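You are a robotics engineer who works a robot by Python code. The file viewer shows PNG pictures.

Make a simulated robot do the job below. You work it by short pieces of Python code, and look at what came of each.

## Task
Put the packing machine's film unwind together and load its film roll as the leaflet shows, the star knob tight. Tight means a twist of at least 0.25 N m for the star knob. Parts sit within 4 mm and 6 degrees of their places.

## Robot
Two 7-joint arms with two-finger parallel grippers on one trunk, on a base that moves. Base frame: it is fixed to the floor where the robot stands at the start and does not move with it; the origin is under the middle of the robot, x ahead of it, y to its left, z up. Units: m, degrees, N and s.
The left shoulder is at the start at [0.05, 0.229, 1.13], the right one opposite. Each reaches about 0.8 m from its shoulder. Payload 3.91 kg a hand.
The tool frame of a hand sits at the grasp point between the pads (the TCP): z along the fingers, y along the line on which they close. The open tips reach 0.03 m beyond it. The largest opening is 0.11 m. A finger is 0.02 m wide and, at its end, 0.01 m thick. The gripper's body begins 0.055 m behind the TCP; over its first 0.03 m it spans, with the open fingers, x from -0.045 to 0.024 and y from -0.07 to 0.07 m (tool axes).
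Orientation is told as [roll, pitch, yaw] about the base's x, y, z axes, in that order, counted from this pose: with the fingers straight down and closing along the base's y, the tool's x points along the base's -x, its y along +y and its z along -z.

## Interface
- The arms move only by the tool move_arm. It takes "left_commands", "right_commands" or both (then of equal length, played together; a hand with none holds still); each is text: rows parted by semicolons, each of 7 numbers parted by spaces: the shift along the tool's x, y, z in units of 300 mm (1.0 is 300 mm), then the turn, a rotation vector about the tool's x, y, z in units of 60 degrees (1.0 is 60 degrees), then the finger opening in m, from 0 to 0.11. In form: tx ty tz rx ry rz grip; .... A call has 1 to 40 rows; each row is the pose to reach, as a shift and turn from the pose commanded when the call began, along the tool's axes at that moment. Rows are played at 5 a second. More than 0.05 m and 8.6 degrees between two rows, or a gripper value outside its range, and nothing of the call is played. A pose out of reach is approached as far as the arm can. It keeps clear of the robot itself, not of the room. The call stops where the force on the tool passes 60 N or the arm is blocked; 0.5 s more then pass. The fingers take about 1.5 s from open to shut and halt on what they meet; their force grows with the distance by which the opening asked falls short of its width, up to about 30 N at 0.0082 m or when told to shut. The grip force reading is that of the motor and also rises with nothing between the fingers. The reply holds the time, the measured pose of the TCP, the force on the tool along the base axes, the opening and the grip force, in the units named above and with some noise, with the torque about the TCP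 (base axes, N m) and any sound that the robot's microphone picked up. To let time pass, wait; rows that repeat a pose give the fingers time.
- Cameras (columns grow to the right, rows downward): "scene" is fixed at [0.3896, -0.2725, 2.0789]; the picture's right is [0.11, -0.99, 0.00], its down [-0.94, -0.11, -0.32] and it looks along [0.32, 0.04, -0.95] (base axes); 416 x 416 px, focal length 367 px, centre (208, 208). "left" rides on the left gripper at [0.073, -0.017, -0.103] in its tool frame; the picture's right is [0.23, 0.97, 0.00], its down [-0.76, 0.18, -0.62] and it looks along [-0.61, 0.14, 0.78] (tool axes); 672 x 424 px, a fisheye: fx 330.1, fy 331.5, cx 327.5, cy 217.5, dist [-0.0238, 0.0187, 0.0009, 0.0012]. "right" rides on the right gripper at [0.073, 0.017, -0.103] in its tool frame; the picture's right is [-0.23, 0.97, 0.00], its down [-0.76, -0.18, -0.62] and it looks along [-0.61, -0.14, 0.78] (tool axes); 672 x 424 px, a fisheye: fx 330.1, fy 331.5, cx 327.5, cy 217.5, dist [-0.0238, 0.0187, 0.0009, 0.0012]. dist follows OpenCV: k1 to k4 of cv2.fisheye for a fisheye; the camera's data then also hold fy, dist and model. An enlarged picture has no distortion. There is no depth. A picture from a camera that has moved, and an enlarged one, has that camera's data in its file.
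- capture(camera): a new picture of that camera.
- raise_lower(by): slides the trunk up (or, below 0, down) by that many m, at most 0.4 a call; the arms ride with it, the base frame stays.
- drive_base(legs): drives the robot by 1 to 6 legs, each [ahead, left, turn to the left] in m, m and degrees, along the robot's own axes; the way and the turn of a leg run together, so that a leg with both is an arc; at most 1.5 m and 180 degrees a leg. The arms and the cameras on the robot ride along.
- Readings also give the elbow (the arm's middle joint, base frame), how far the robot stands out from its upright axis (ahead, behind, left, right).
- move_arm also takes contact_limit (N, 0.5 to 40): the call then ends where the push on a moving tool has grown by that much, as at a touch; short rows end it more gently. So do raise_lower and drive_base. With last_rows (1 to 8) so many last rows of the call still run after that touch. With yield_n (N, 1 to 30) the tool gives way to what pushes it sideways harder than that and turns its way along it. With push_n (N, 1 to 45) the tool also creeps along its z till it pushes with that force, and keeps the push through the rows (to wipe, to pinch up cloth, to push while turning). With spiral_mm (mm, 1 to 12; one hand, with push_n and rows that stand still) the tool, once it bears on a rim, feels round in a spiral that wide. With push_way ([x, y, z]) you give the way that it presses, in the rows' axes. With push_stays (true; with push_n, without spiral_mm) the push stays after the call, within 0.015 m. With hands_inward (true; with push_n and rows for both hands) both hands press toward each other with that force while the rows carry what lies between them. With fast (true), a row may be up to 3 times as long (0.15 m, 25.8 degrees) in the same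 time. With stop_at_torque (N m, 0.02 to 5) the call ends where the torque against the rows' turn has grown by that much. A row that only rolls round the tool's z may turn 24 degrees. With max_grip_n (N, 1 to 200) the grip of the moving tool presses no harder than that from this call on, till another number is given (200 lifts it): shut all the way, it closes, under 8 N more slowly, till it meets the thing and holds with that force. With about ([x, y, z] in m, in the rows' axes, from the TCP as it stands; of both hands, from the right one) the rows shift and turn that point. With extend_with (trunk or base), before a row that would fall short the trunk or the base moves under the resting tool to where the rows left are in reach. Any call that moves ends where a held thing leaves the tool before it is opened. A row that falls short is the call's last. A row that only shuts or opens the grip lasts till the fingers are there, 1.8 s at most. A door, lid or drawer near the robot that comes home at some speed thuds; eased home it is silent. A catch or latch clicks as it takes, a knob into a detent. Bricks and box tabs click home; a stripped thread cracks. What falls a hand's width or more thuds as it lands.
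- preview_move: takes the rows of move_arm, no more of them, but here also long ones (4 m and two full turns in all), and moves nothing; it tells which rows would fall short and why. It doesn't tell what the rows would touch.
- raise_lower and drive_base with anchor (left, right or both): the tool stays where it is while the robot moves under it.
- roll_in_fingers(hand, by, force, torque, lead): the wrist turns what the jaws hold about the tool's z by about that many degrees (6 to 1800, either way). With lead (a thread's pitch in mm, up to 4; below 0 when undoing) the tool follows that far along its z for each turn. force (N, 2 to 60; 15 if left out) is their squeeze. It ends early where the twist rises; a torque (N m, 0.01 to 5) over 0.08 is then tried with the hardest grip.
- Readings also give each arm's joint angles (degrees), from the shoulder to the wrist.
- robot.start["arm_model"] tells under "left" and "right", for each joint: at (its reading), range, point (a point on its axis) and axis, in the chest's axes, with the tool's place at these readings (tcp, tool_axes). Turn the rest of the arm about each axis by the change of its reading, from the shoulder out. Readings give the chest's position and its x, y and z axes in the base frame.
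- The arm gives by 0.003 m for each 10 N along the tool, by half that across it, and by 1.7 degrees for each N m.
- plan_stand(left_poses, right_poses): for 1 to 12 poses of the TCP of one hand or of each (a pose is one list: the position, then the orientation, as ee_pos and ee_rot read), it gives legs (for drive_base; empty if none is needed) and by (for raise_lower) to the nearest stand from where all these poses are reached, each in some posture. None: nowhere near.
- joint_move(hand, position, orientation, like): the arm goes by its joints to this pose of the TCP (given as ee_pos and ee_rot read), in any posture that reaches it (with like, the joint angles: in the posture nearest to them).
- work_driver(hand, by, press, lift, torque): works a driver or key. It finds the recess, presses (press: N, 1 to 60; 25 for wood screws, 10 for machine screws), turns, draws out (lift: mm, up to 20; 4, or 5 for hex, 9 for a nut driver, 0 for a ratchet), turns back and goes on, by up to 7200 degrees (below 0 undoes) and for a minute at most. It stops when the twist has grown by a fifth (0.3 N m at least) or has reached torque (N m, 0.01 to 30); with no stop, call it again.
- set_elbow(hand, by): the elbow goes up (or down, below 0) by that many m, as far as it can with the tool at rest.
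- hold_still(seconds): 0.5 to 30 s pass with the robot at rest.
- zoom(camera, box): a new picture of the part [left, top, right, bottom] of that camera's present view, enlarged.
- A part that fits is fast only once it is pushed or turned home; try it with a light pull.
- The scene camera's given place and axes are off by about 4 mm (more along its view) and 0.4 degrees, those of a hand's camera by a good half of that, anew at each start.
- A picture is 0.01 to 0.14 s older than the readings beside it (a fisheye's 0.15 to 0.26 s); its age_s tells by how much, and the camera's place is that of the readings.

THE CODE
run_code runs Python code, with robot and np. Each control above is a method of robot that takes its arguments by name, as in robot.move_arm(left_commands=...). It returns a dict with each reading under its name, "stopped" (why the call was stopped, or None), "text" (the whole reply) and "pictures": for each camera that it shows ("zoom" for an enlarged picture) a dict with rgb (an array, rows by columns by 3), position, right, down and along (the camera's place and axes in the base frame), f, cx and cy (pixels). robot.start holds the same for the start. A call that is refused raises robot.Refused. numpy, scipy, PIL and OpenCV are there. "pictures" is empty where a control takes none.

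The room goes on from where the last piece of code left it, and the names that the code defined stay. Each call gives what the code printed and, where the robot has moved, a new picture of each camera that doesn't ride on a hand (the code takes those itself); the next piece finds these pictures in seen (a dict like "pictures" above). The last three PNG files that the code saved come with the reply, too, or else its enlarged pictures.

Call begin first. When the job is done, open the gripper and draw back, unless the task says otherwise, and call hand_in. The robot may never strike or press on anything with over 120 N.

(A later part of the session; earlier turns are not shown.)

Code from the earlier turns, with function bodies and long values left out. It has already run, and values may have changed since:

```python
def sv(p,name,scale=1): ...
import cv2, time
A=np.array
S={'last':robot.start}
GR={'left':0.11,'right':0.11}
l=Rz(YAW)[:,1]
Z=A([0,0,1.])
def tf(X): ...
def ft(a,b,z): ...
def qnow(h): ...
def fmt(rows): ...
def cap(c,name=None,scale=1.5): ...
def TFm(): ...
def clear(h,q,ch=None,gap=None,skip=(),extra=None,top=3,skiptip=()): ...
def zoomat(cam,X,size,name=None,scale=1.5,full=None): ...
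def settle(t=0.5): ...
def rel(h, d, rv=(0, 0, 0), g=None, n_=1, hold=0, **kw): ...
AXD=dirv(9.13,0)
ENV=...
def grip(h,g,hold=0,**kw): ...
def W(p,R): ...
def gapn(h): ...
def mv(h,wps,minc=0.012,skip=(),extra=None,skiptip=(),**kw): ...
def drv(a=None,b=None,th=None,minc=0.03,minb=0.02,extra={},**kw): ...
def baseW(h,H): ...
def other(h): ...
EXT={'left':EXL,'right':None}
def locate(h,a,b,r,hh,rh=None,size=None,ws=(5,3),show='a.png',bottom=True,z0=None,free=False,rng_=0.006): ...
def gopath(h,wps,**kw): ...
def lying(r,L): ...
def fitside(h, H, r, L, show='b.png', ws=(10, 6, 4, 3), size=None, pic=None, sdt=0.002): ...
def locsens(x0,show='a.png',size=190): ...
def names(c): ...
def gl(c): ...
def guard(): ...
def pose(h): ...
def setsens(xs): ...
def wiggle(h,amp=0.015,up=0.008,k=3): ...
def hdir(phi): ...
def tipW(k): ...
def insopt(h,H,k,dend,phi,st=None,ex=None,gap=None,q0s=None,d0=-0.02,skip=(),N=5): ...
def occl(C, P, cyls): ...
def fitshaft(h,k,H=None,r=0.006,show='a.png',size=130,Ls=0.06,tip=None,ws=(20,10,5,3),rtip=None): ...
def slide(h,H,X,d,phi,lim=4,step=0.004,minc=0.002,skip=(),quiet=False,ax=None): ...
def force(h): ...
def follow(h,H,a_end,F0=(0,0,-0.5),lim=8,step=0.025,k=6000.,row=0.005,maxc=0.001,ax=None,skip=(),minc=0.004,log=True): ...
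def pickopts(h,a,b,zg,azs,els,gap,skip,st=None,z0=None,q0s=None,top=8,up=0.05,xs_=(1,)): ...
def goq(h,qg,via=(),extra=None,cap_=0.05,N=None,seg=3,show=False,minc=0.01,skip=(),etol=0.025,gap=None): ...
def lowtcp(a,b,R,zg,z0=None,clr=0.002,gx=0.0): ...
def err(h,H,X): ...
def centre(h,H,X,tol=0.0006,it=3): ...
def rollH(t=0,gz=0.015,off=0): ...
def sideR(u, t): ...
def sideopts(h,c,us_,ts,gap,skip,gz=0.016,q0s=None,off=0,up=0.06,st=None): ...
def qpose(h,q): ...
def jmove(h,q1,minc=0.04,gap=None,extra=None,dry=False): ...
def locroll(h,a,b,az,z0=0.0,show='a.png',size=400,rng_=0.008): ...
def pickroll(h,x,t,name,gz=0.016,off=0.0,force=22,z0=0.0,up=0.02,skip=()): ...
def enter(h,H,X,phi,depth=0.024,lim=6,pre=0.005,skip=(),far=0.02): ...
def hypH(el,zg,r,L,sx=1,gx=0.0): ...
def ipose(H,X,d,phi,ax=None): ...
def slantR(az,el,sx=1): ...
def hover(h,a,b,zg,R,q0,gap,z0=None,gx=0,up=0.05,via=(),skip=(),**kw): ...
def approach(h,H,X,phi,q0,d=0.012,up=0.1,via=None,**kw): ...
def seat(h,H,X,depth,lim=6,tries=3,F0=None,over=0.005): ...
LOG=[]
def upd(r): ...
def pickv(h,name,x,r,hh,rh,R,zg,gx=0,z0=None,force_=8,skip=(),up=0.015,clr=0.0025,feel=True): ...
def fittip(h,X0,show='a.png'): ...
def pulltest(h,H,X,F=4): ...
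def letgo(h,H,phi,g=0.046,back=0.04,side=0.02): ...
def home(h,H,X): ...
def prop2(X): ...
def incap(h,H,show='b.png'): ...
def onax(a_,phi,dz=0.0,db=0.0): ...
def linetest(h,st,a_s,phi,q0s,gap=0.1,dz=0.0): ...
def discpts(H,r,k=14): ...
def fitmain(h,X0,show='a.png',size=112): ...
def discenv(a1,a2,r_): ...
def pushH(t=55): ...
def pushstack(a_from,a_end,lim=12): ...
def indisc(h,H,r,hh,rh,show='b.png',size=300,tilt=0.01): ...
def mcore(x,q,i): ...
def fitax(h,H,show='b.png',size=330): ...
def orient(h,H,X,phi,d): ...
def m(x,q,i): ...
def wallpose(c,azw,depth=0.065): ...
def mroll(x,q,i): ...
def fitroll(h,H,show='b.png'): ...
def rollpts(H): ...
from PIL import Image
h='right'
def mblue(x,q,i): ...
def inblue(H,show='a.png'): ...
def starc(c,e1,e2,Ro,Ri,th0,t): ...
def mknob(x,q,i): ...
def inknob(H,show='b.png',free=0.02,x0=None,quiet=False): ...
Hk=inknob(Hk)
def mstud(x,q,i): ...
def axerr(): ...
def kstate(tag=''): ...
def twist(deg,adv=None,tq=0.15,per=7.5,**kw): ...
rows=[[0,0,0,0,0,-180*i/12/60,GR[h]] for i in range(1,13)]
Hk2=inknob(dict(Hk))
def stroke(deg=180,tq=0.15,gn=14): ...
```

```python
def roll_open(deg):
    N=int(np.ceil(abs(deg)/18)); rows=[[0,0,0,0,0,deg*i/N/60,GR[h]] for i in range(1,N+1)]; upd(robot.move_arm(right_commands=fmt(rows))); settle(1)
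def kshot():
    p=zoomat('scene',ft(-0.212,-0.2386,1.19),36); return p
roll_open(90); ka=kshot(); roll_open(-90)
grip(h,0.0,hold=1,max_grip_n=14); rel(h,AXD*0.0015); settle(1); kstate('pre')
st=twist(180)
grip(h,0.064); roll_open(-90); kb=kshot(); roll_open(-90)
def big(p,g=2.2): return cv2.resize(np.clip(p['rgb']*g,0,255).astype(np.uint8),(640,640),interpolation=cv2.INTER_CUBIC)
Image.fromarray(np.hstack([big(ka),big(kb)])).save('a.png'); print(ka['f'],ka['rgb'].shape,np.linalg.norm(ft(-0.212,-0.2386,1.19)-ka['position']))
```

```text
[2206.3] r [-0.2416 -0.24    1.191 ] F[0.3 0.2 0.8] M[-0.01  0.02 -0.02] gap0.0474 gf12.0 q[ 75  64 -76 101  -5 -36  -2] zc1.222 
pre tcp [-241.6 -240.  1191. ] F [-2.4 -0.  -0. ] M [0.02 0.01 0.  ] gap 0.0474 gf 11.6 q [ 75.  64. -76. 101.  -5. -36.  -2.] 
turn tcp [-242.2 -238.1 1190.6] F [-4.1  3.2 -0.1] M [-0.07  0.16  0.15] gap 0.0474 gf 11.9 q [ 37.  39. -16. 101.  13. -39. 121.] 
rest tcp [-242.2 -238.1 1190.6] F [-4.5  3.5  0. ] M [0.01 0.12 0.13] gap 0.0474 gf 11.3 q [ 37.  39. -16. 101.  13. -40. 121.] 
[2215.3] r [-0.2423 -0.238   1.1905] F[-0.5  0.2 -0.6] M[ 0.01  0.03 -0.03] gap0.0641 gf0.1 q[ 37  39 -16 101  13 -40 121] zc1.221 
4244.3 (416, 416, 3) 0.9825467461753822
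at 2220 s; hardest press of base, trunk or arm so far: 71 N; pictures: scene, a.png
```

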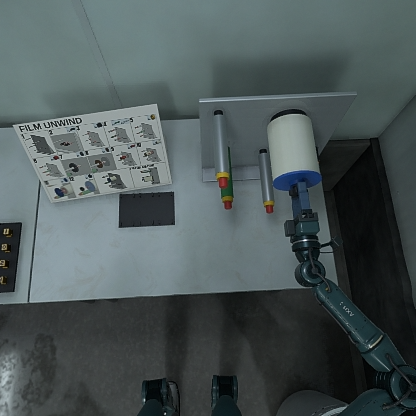

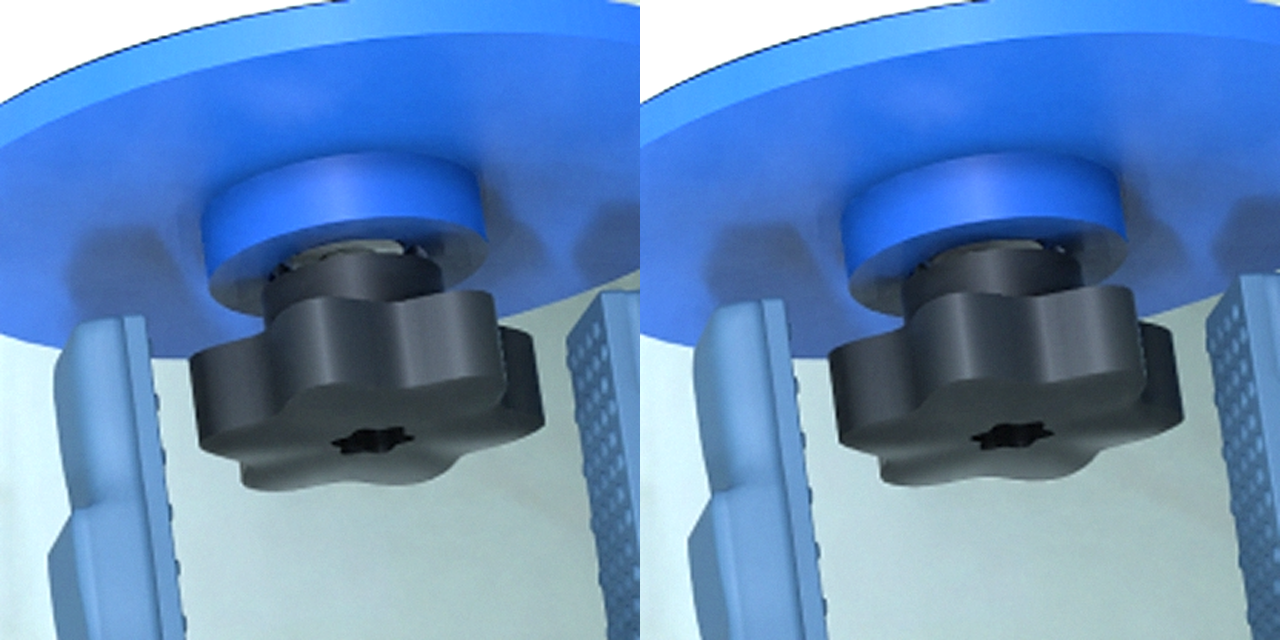

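```python
for i in range(5):
    st=stroke()
    if st: break
print(i,st)
sv(kshot(),'a.png',1.5)
```

```text
[2221.6] r [-0.2394 -0.239   1.1896] F[ 0.4 -0.4  0.7] M[ 0.01 -0.03 -0.01] gap0.0469 gf14.4 q[ 76  63 -78 100  -5 -37  -1] zc1.222 
shut tcp [-239.4 -239.  1189.6] F [-0.3 -0.1  0.6] M [ 0.01 -0.01  0.03] gap 0.0469 gf 14.3 q [ 76.  63. -78. 100.  -5. -37.  -1.] 
turn tcp [-238.8 -239.2 1190.4] F [3.2 2.1 1.9] M [-0.03  0.15  0.01] gap 0.0469 gf 15.0 q [ 37.  40. -17. 100.  13. -39. 122.] 
rest tcp [-238.8 -239.2 1190.4] F [3.3 2.7 2. ] M [-0.08  0.18 -0.02] gap 0.0469 gf 14.7 q [ 37.  40. -17. 100.  13. -39. 122.] 
[2229.2] r [-0.2381 -0.2399  1.1912] F[ 0.6  0.3 -1. ] M[-0.06  0.02 -0.05] gap0.0642 gf0.1 q[ 37  40 -17 100  13 -39 122] zc1.221 
  top [-0.3   0.25 14.18] base [-0.63 -1.   36.64] tilt [0.82 3.18] turn -1.3
   knob base [-200.8 -237.4 1190.9]
[2234.7] r [-0.2375 -0.2383  1.1905] F[ 0.  -0.5 -0.8] M[ 0.02 -0.02  0.04] gap0.0472 gf14.0 q[ 76  63 -78 100  -6 -37  -1] zc1.224 
shut tcp [-237.5 -238.3 1190.5] F [ 0.1  0.4 -0. ] M [ 0.02 -0.05  0.01] gap 0.0472 gf 14.9 q [ 76.  63. -78. 100.  -6. -37.  -1.] 
turn tcp [-235.9 -238.2 1190.8] F [-0.3  0.4  2.1] M [-0.02  0.08 -0.04] gap 0.0472 gf 14.6 q [ 38.  40. -17. 100.  12. -39. 122.] 
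rest tcp [-235.9 -238.2 1190.8] F [ 0.3 -0.   1.6] M [0.   0.15 0.01] gap 0.0472 gf 14.0 q [ 38.  39. -17. 100.  12. -39. 122.] 
[2242.1] r [-0.236  -0.2382  1.1908] F[ 0.  -0.6 -0.3] M[ 0.01  0.03 -0.03] gap0.0642 gf0.0 q[ 38  39 -17 100  12 -39 122] zc1.220 
  top [ 1.02  0.48 11.46] base [ 1.01  0.45 33.96] tilt [0.04 0.06] turn 0.2
   knob base [-203.  -239.6 1188.1]
[2247.5] r [-0.2368 -0.2391  1.1897] F[ 0.1 -0.3  2.3] M[-0.02  0.06 -0.03] gap0.0473 gf14.1 q[ 77  63 -79 100  -5 -36  -1] zc1.219 
shut tcp [-236.8 -239.1 1189.7] F [ 0.5 -0.   2.8] M [0.03 0.04 0.02] gap 0.0473 gf 14.4 q [ 77.  63. -79. 100.  -5. -36.  -1.] 
turn tcp [-237.1 -238.  1190.7] F [0.6 4.8 2. ] M [-0.15  0.07 -0.01] gap 0.0473 gf 14.3 q [ 38.  41. -18. 100.  13. -38. 123.] 
rest tcp [-237.1 -238.  1190.7] F [1.1 4.6 2.5] M [-0.09  0.18 -0.01] gap 0.0473 gf 14.1 q [ 38.  40. -18. 100.  13. -38. 123.] 
[2255.7] r [-0.2376 -0.239   1.1897] F[-0.1  0.1  0.5] M[-0.01 -0.01  0.02] gap0.0642 gf0.1 q[ 38  40 -18 100  13 -39 123] zc1.222 
  top [ 0.48  0.15 12.31] base [ 0.91 -0.03 34.8 ] tilt [-1.09  0.45] turn -0.6
   knob base [-203.  -240.  1189.1]
[2260.9] r [-0.2377 -0.2389  1.1897] F[ 1.4 -0.   3.2] M[-0.    0.11  0.  ] gap0.0474 gf14.5 q[ 77  63 -79 100  -6 -36   0] zc1.223 
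shut tcp [-237.7 -238.9 1189.7] F [ 0.4 -0.2  3. ] M [ 0.04 -0.06  0.  ] gap 0.0474 gf 14.8 q [ 77.  63. -79. 100.  -6. -36.  -0.] 
turn tcp [-237.7 -238.9 1189.5] F [0.8 0.1 0. ] M [ 0.18 -0.03  0.01] gap 0.0474 gf 14.1 q [ 74.  63. -76. 100.  -5. -36.   5.] stopped in row 3 (right hand): the torque grew by the amount asked; the commanded pose is now the measured one
rest tcp [-237.7 -238.9 1189.5] F [-0.1 -0.2  0.2] M [ 0.07  0.05 -0.03] gap 0.0474 gf 14.2 q [ 74.  63. -76. 100.  -5. -36.   5.] 
3 stopped in row 3 (right hand): the torque grew by the amount asked; the commanded pose is now the measured one
at 2263 s; hardest press of base, trunk or arm so far: 71 N; pictures: scene, b.png, a.png
```

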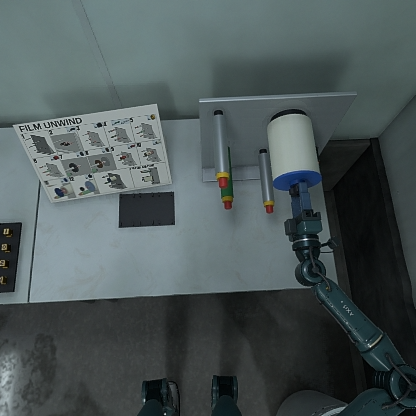

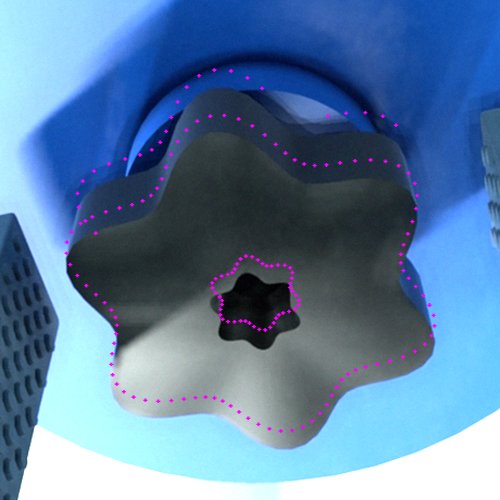

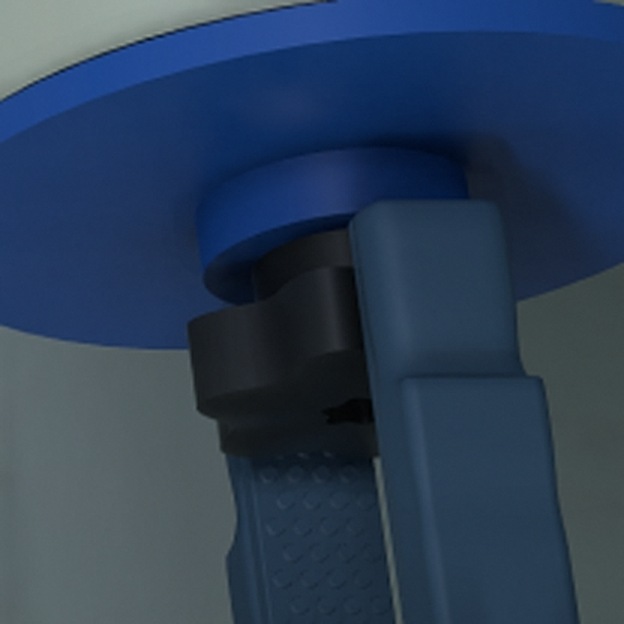

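```python
def mom(k=4):
    Ms=[];Fs=[]
    for i in range(k):
        r=upd(robot.hold_still(seconds=0.5)); Ms.append(A(r['right_moment'])@TFm()); Fs.append(A(r['right_ft_force'])@TFm())
    return np.mean(Ms,0),np.mean(Fs,0)
def rollang():
    x_=pose(h)[1][:,0]; return np.degrees(np.arctan2(x_@Z*-1,x_@-l))
grip(h,0.0,hold=2,max_grip_n=28); M_,F_=mom(); print('start',M_.round(3),F_.round(1),round(rollang(),2),gapn(h),S['last']['right_finger_force'])
for i in range(12):
    r=upd(robot.move_arm(right_commands=fmt([[0,0,0,0,0,d_/60,GR[h]] for d_ in (0.7,1.4,2.0)])))
    M_,F_=mom(3); print(i,M_.round(3),F_.round(1),round(rollang(),2),gapn(h),r['stopped'])
    if abs(M_[0])>0.33: break
```

```text
[2264.0] r [-0.2377 -0.2389  1.1895] F[-0.1  0.2 -0.2] M[-0.    0.04  0.09] gap0.047 gf28.8 q[ 74  63 -76 100  -5 -36   5] zc1.223 
start [ 0.019 -0.008  0.03 ] [-0.1  0.  -0. ] 7.3 0.047 28.9
0 [-0.094  0.066 -0.023] [ 0.5 -0.2  2.9] 8.8 0.047 None
1 [-0.158  0.09  -0.027] [ 0.4 -0.1  0.7] 11.1 0.047 None
2 [-0.151 -0.036  0.013] [0.6 0.5 0.5] 13.0 0.047 None
3 [-0.14   0.094 -0.05 ] [0.7 0.  0.8] 14.8 0.047 None
4 [-0.176 -0.103 -0.017] [ 0.2 -0.4  0.4] 16.9 0.047 None
5 [-0.169  0.017  0.03 ] [ 0.6 -0.6  0.7] 18.8 0.047 None
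6 [-0.169  0.085  0.003] [ 0.  -0.5  0.2] 20.9 0.047 None
7 [-0.168  0.027 -0.013] [-0.9  0.3 -0.9] 22.8 0.047 None
8 [-0.136  0.012 -0.007] [-0.3  0.5  0.9] 24.9 0.047 None
9 [-0.215  0.072  0.093] [ 0.3 -0.3 -0.2] 26.8 0.047 None
10 [-0.183  0.057 -0.047] [-0.1  2.7  0.3] 28.9 0.047 None
11 [-0.191  0.115 -0.083] [0.1 0.2 0.3] 30.9 0.047 None
at 2294 s; hardest press of base, trunk or arm so far: 71 N; pictures: scene
```

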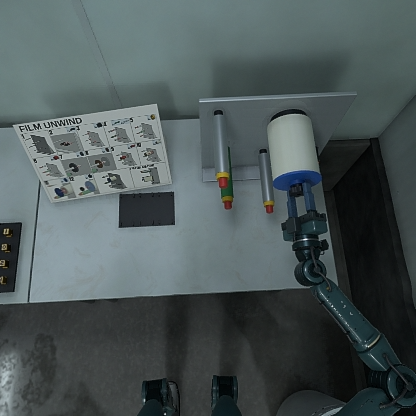

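```python
for i in range(14):
    r=upd(robot.move_arm(right_commands=fmt([[0,0,0,0,0,d_/60,GR[h]] for d_ in (2,4,6,8)])))
    M_,F_=mom(4); print(i,M_.round(3),F_.round(1),round(rollang(),2),gapn(h),qnow(h).round(),r['stopped'])
    if abs(M_[0])>0.40: break
sv(kshot(),'a.png',1.5)
```

```text
0 [-0.201  0.086 -0.048] [-0.1 -0.   0.6] 39.0 0.047 [ 66.  62. -66. 100.  -4. -36.  31.] None
1 [-0.237 -0.022 -0.058] [-0.6  2.7 -0.7] 46.8 0.047 [ 64.  61. -63. 100.  -3. -36.  37.] None
2 [-0.277  0.025 -0.12 ] [-0.8  2.7  0. ] 54.7 0.047 [ 62.  60. -60. 100.  -2. -36.  43.] None
3 [-0.322  0.03  -0.035] [-0.3  2.6 -0.1] 62.7 0.047 [ 60.  60. -57. 100.  -2. -36.  48.] None
4 [-0.355  0.043  0.018] [-0.8  3.3  0.2] 70.9 0.047 [ 58.  59. -54. 100.  -1. -36.  54.] None
5 [-0.389  0.038 -0.105] [-0.8  3.5 -0.1] 78.5 0.047 [ 58.  59. -54. 100.   0. -36.  61.] None
6 [-0.37   0.048  0.   ] [0.3 3.1 0.2] 86.4 0.047 [ 56.  58. -51. 100.   2. -36.  66.] None
7 [-0.308  0.025  0.22 ] [ 2.5  3.6 -0.1] 94.8 0.0466 [ 54.  57. -47. 100.   2. -36.  71.] None
8 [-0.393  0.074 -0.145] [ 0.2  4.9 -0.4] 102.7 0.0459 [ 52.  56. -44. 100.   3. -36.  76.] None
9 [-0.444  0.075  0.118] [0.4 3.3 0.5] 110.5 0.0454 [ 50.  55. -41. 100.   4. -36.  81.] None
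at 2325 s; hardest press of base, trunk or arm so far: 71 N; pictures: scene, a.png
```

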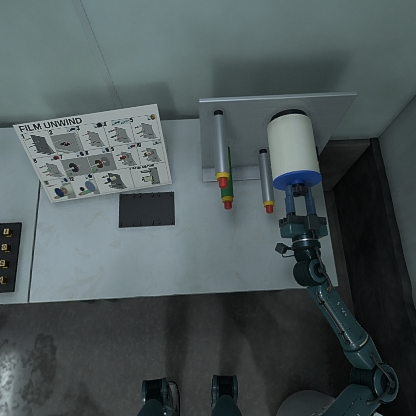

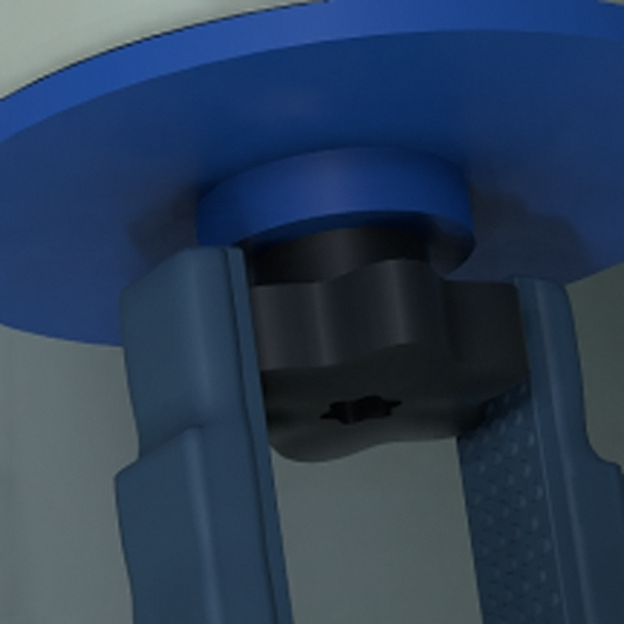

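```python
print(LOG[-6:])
k0=kshot()
grip(h,0.07,hold=1); settle(1); kstate('open'); k1_=kshot()
rel(h,-AXD*0.05,n_=8); settle(); 
ENV['knobM']=discenv(-0.227,-0.202,0.026)
roll_open(-110); k2=kshot()
Image.fromarray(np.hstack([big(k0),big(k2)])).save('a.png')
f=cap(h); Image.fromarray(f['rgb']).save('b.png'); kstate()
```

```text
[(2321.6, 0.0379, 0.0459, [], ''), (2322.7, 0.0379, 0.0459, [], ''), (2323.2, 0.0379, 0.0454, [], ''), (2323.7, 0.0379, 0.0454, [], ''), (2324.2, 0.0379, 0.0454, [], ''), (2324.7, 0.0379, 0.0454, [], '')]
[2326.5] r [-0.2364 -0.239   1.1893] F[ 0.9 -0.5  0. ] M[ 0.01  0.04 -0.02] gap0.0697 gf0.1 q[ 50  55 -41 100   4 -36  81] zc1.222 
open tcp [-236.4 -239.  1189.2] F [ 0.  -0.1  0.1] M [-0.02  0.02 -0.02] gap 0.0697 gf 0.0 q [ 50.  55. -41. 100.   4. -36.  81.] 
 tcp [-286.4 -240.1 1189.9] F [-0.2  0.1 -0.1] M [ 0.01 -0.01  0.  ] gap 0.0697 gf 0.1 q [ 66.  70. -67. 112.  -4. -40.  -3.]
at 2333 s; hardest press of base, trunk or arm so far: 71 N; pictures: scene, a.png, b.png
```

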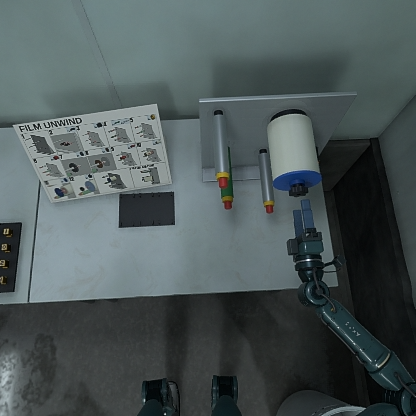

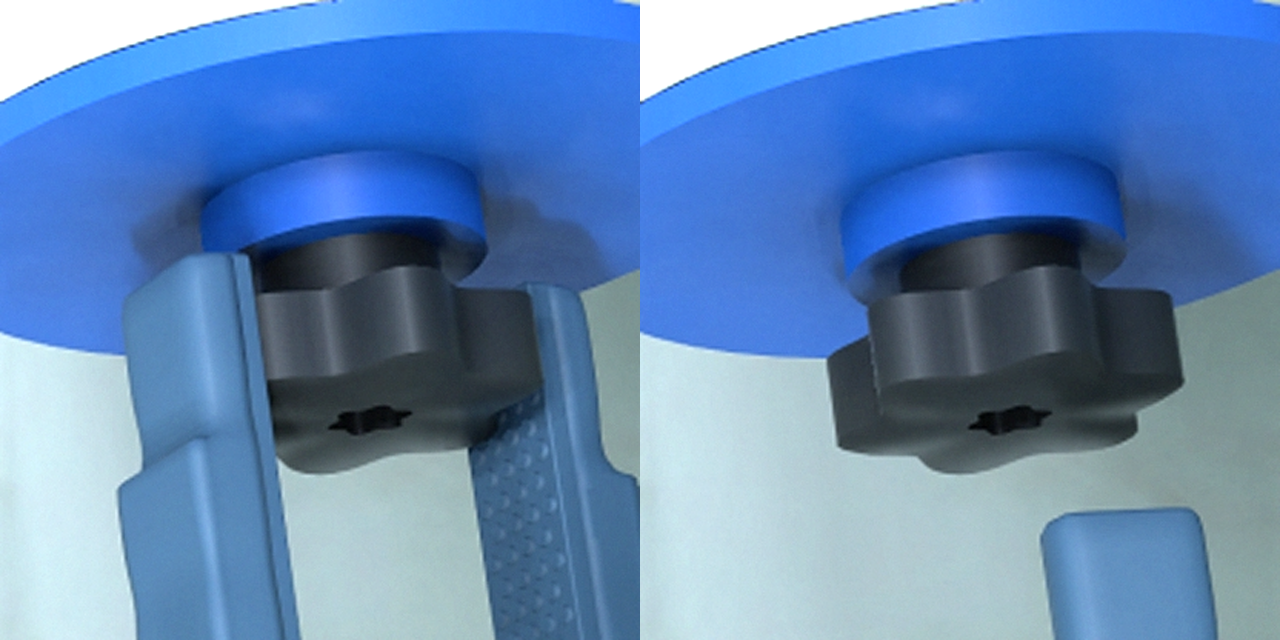

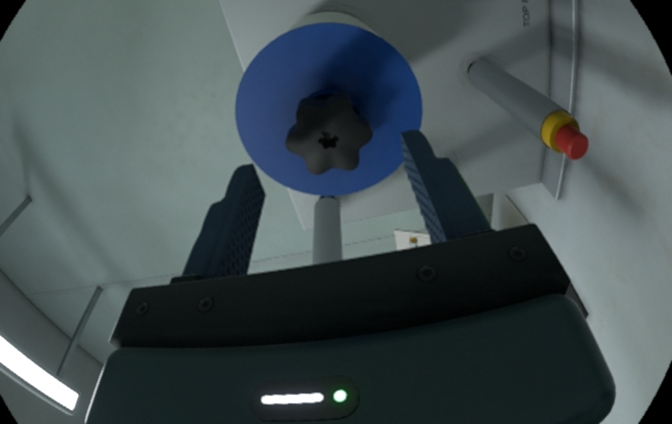

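```python
mv(h,onax(-0.36,-90),step=0.02); settle(1)
sv(zoomat('scene',ft(-0.11,-0.15,1.12),150),'a.png',2.2)
ims=[zoomat('scene',X,s_) for X,s_ in ((ft(-0.195,-0.042,1.241),30),(ft(-0.195,-0.063,1.07),26),(ft(-0.195,-0.193,1.01),25),(ft(-0.015,-0.042,1.241),30),(ft(-0.015,-0.193,1.01),25),(ft(-0.015,-0.238,1.22),60))]
Image.fromarray(np.vstack([np.hstack([np.clip(p['rgb']*1.7,0,255).astype(np.uint8) for p in ims[k:k+3]]) for k in (0,3)])).save('b.png')
print([e for e in LOG if e[0]>1980 and (e[3] or e[4])][:20])
```

```text
[2334.0] r [-0.3612 -0.2384  1.1895] F[-0.7  0.2 -0.2] M[ 0.01 -0.03 -0.01] gap0.0697 gf0.0 q[ 60  82 -66 128  -8 -46   2] zc1.223 
     clear [(0.1041, 'knobM', 'tip'), (0.1168, 'main', 'tip')]
[(1992.5, 0.0379, 0.0813, [], 'stopped in row 7 (right hand): the force on the tool changed'), (2024.5, 0.0379, 0.0521, [], 'stopped in row 8 (right hand): the force on the tool changed'), (2066.6, 0.0379, 0.0394, [], 'stopped in row 8 (right hand): the force on the tool changed'), (2140.8, 0.0379, 0.0472, [], 'stopped in row 5 (right hand): the force on the tool changed'), (2262.3, 0.0379, 0.0474, [], 'stopped in row 3 (right hand): the torque grew by the amount')]
at 2335 s; hardest press of base, trunk or arm so far: 71 N; pictures: scene, a.png, b.png
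```

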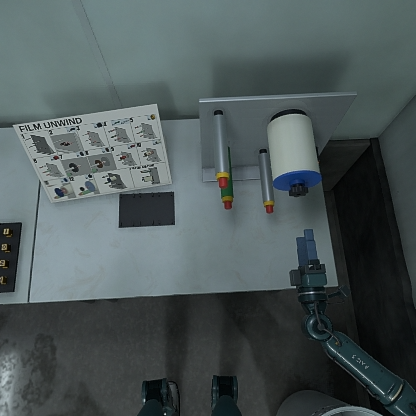

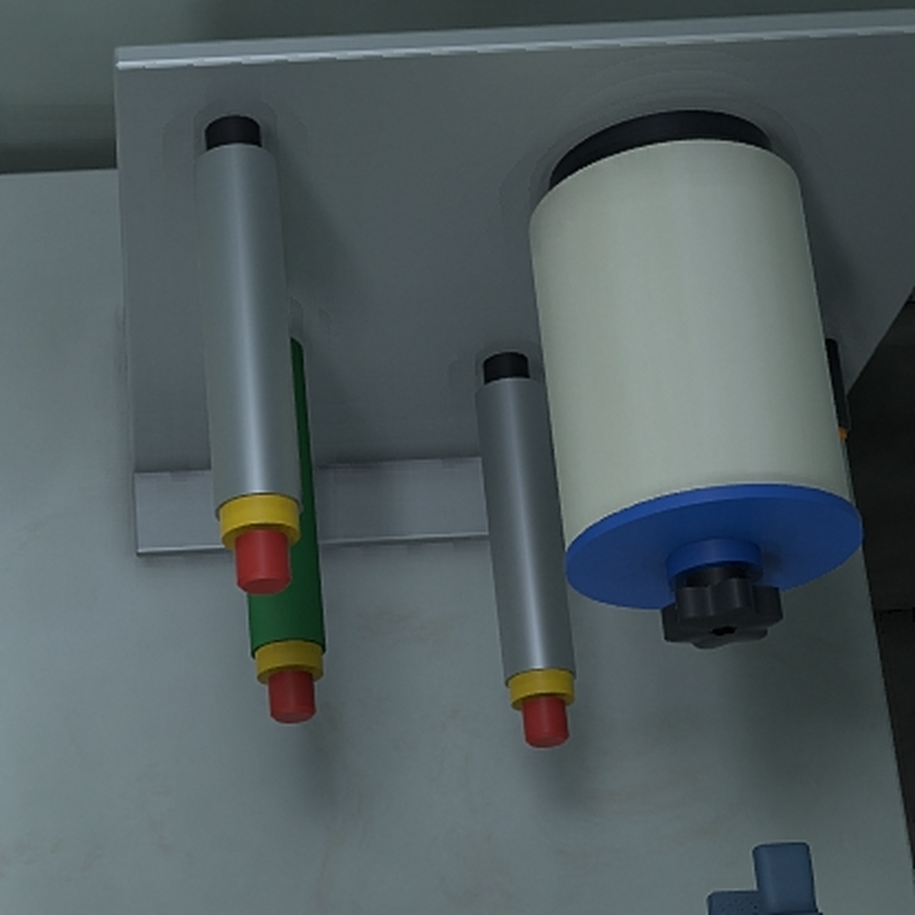

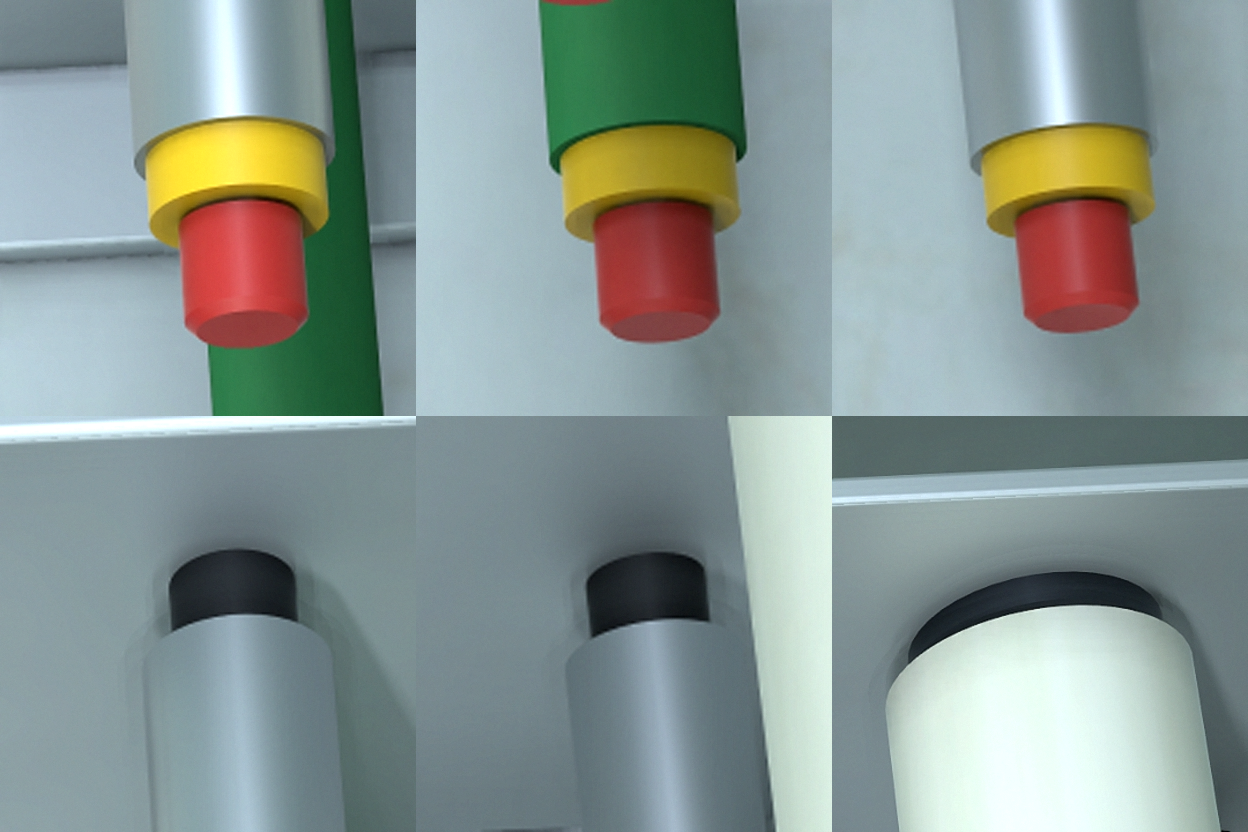

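```python
p_,R_=onax(-0.36,-90,dz=-0.10,db=-0.10)
mv(h,(p_,R_),step=0.02,minc=0.04); settle(1)
f=cap(h); Image.fromarray(f['rgb']).save('a.png')
sv(zoomat(h,ft(-0.04,-0.28,1.08),190,full=f),'b.png',1.4)
```

```text
[2337.0] r [-0.3589 -0.3372  1.0911] F[-0.2 -0.3  0.2] M[ 0.01 -0.    0.03] gap0.0697 gf0.1 q[ 46  87 -70 112 -48 -34  42] zc1.223 
     clear [(0.1292, 'knobM', 'tip'), (0.1429, 'blueM', 'tip')]
at 2338 s; hardest press of base, trunk or arm so far: 71 N; pictures: scene, a.png, b.png
```

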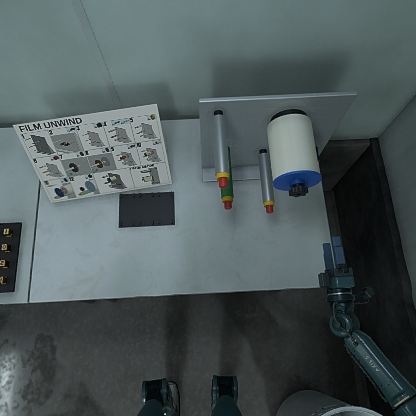

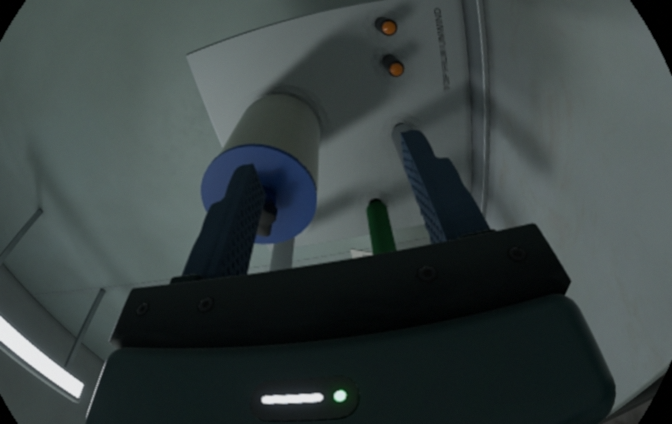

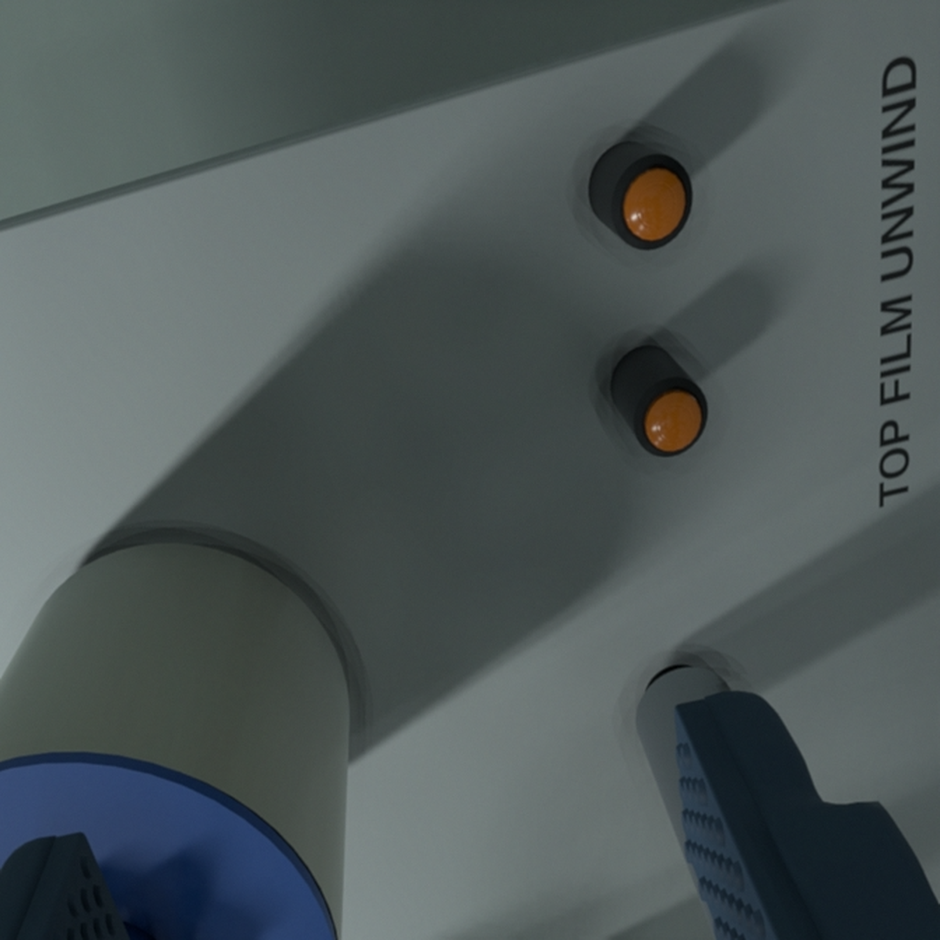

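```python
mv(h,onax(-0.36,-90),step=0.02,minc=0.04)
grip('right',0.10); grip('left',0.10)
drv(-0.96,0.13,None)
r=upd(robot.hold_still(seconds=4)); print(r['text'])
sv(zoomat('scene',ft(-0.11,-0.15,1.12),150),'a.png',1.8)
```

```text
[2340.4] r [-0.361  -0.2358  1.1886] F[-0.7  0.4  0.2] M[-0.   -0.01  0.  ] gap0.0697 gf0.0 q[ 58  81 -63 128  -7 -46   1] zc1.223 
     clear [(0.1026, 'knobM', 'tip'), (0.1151, 'main', 'tip')]
[2341.7] r [-0.3601 -0.2368  1.1883] F[-0.5 -0.7 -0.1] M[-0.01  0.01  0.04] gap0.0996 gf0.1 q[ 58  81 -63 128  -7 -46   1] zc1.223 
[2342.9] l [-0.684   0.7375  1.3541] F[ 0.2 -0.8 -0.2] M[-0.   -0.02  0.04] gap0.1004 gf0.1 q[ 104  117  -46  113 -112   97   32] zc1.223 
stand [-0.9593  0.1303 -0.0957  1.2236] None sweep ((0.1054, 'knobM', 'tip', 'right'), (0.1678, 'drum', 'shin')) []
clock: 2348.3
left_ee_pos: [0.0608, 0.4482, 1.3553]
left_ee_rot: [6.9, 58.6, -113.7]
left_ft_force: [0.5, 0.2, -1.2]
left_mean force: [-0.02, 0.01, 0.01]
left_moment: [0.0, -0.02, 0.02]
left_finger_gap: 0.1004
left_finger_force: 0.0
left_joint angles: [104.2, 117.1, -45.7, 112.6, -111.7, 97.0, 32.3]
left_elbow: [-0.1918, 0.2751, 1.204]
right_ee_pos: [0.5376, -0.4623, 1.1898]
right_ee_rot: [-89.8, -0.2, 99.2]
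right_ft_force: [-0.1, -0.2, -0.2]
right_mean force: [-0.1, 0.08, -0.03]
right_moment: [-0.02, 0.01, 0.02]
right_finger_gap: 0.0996
right_finger_force: 0.1
right_joint angles: [57.9, 81.0, -62.9, 127.7, -7.4, -45.6, 1.4]
right_elbow: [0.1615, -0.7231, 1.1976]
trunk travel left (down, up): [-0.443, 0.06]
robot x, y, heading: [-0.0342, -0.2185, 9.2]
stands out: [0.555, 0.295, 0.702, 0.598]
chest position: [-0.033, -0.2163, 1.2236]
chest axes: [[0.9873, 0.159, 0.0], [-0.159, 0.9873, 0.0], [0.0, 0.0, 1.0]]
hardest press of base, trunk or arm so far: 71 N
stops so far: 2
at 2348 s; hardest press of base, trunk or arm so far: 71 N; pictures: scene, a.png
```

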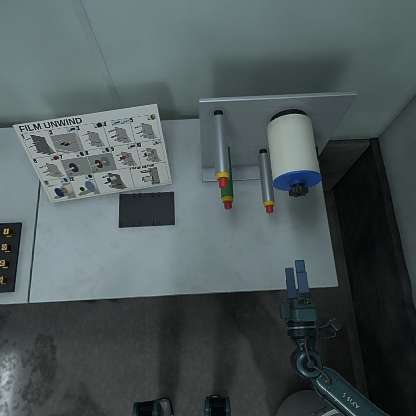

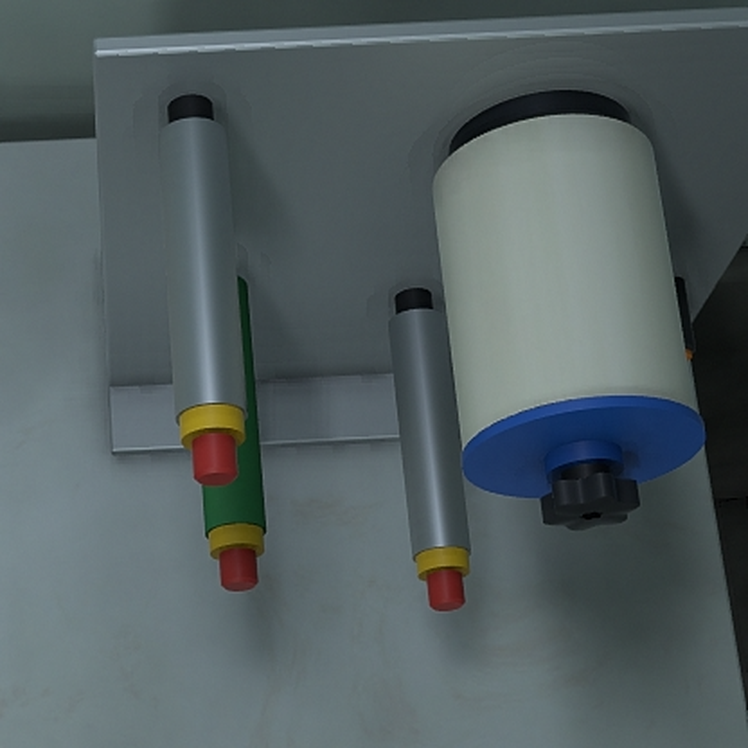

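Request:
hand_in()

```text
Handed in.
```

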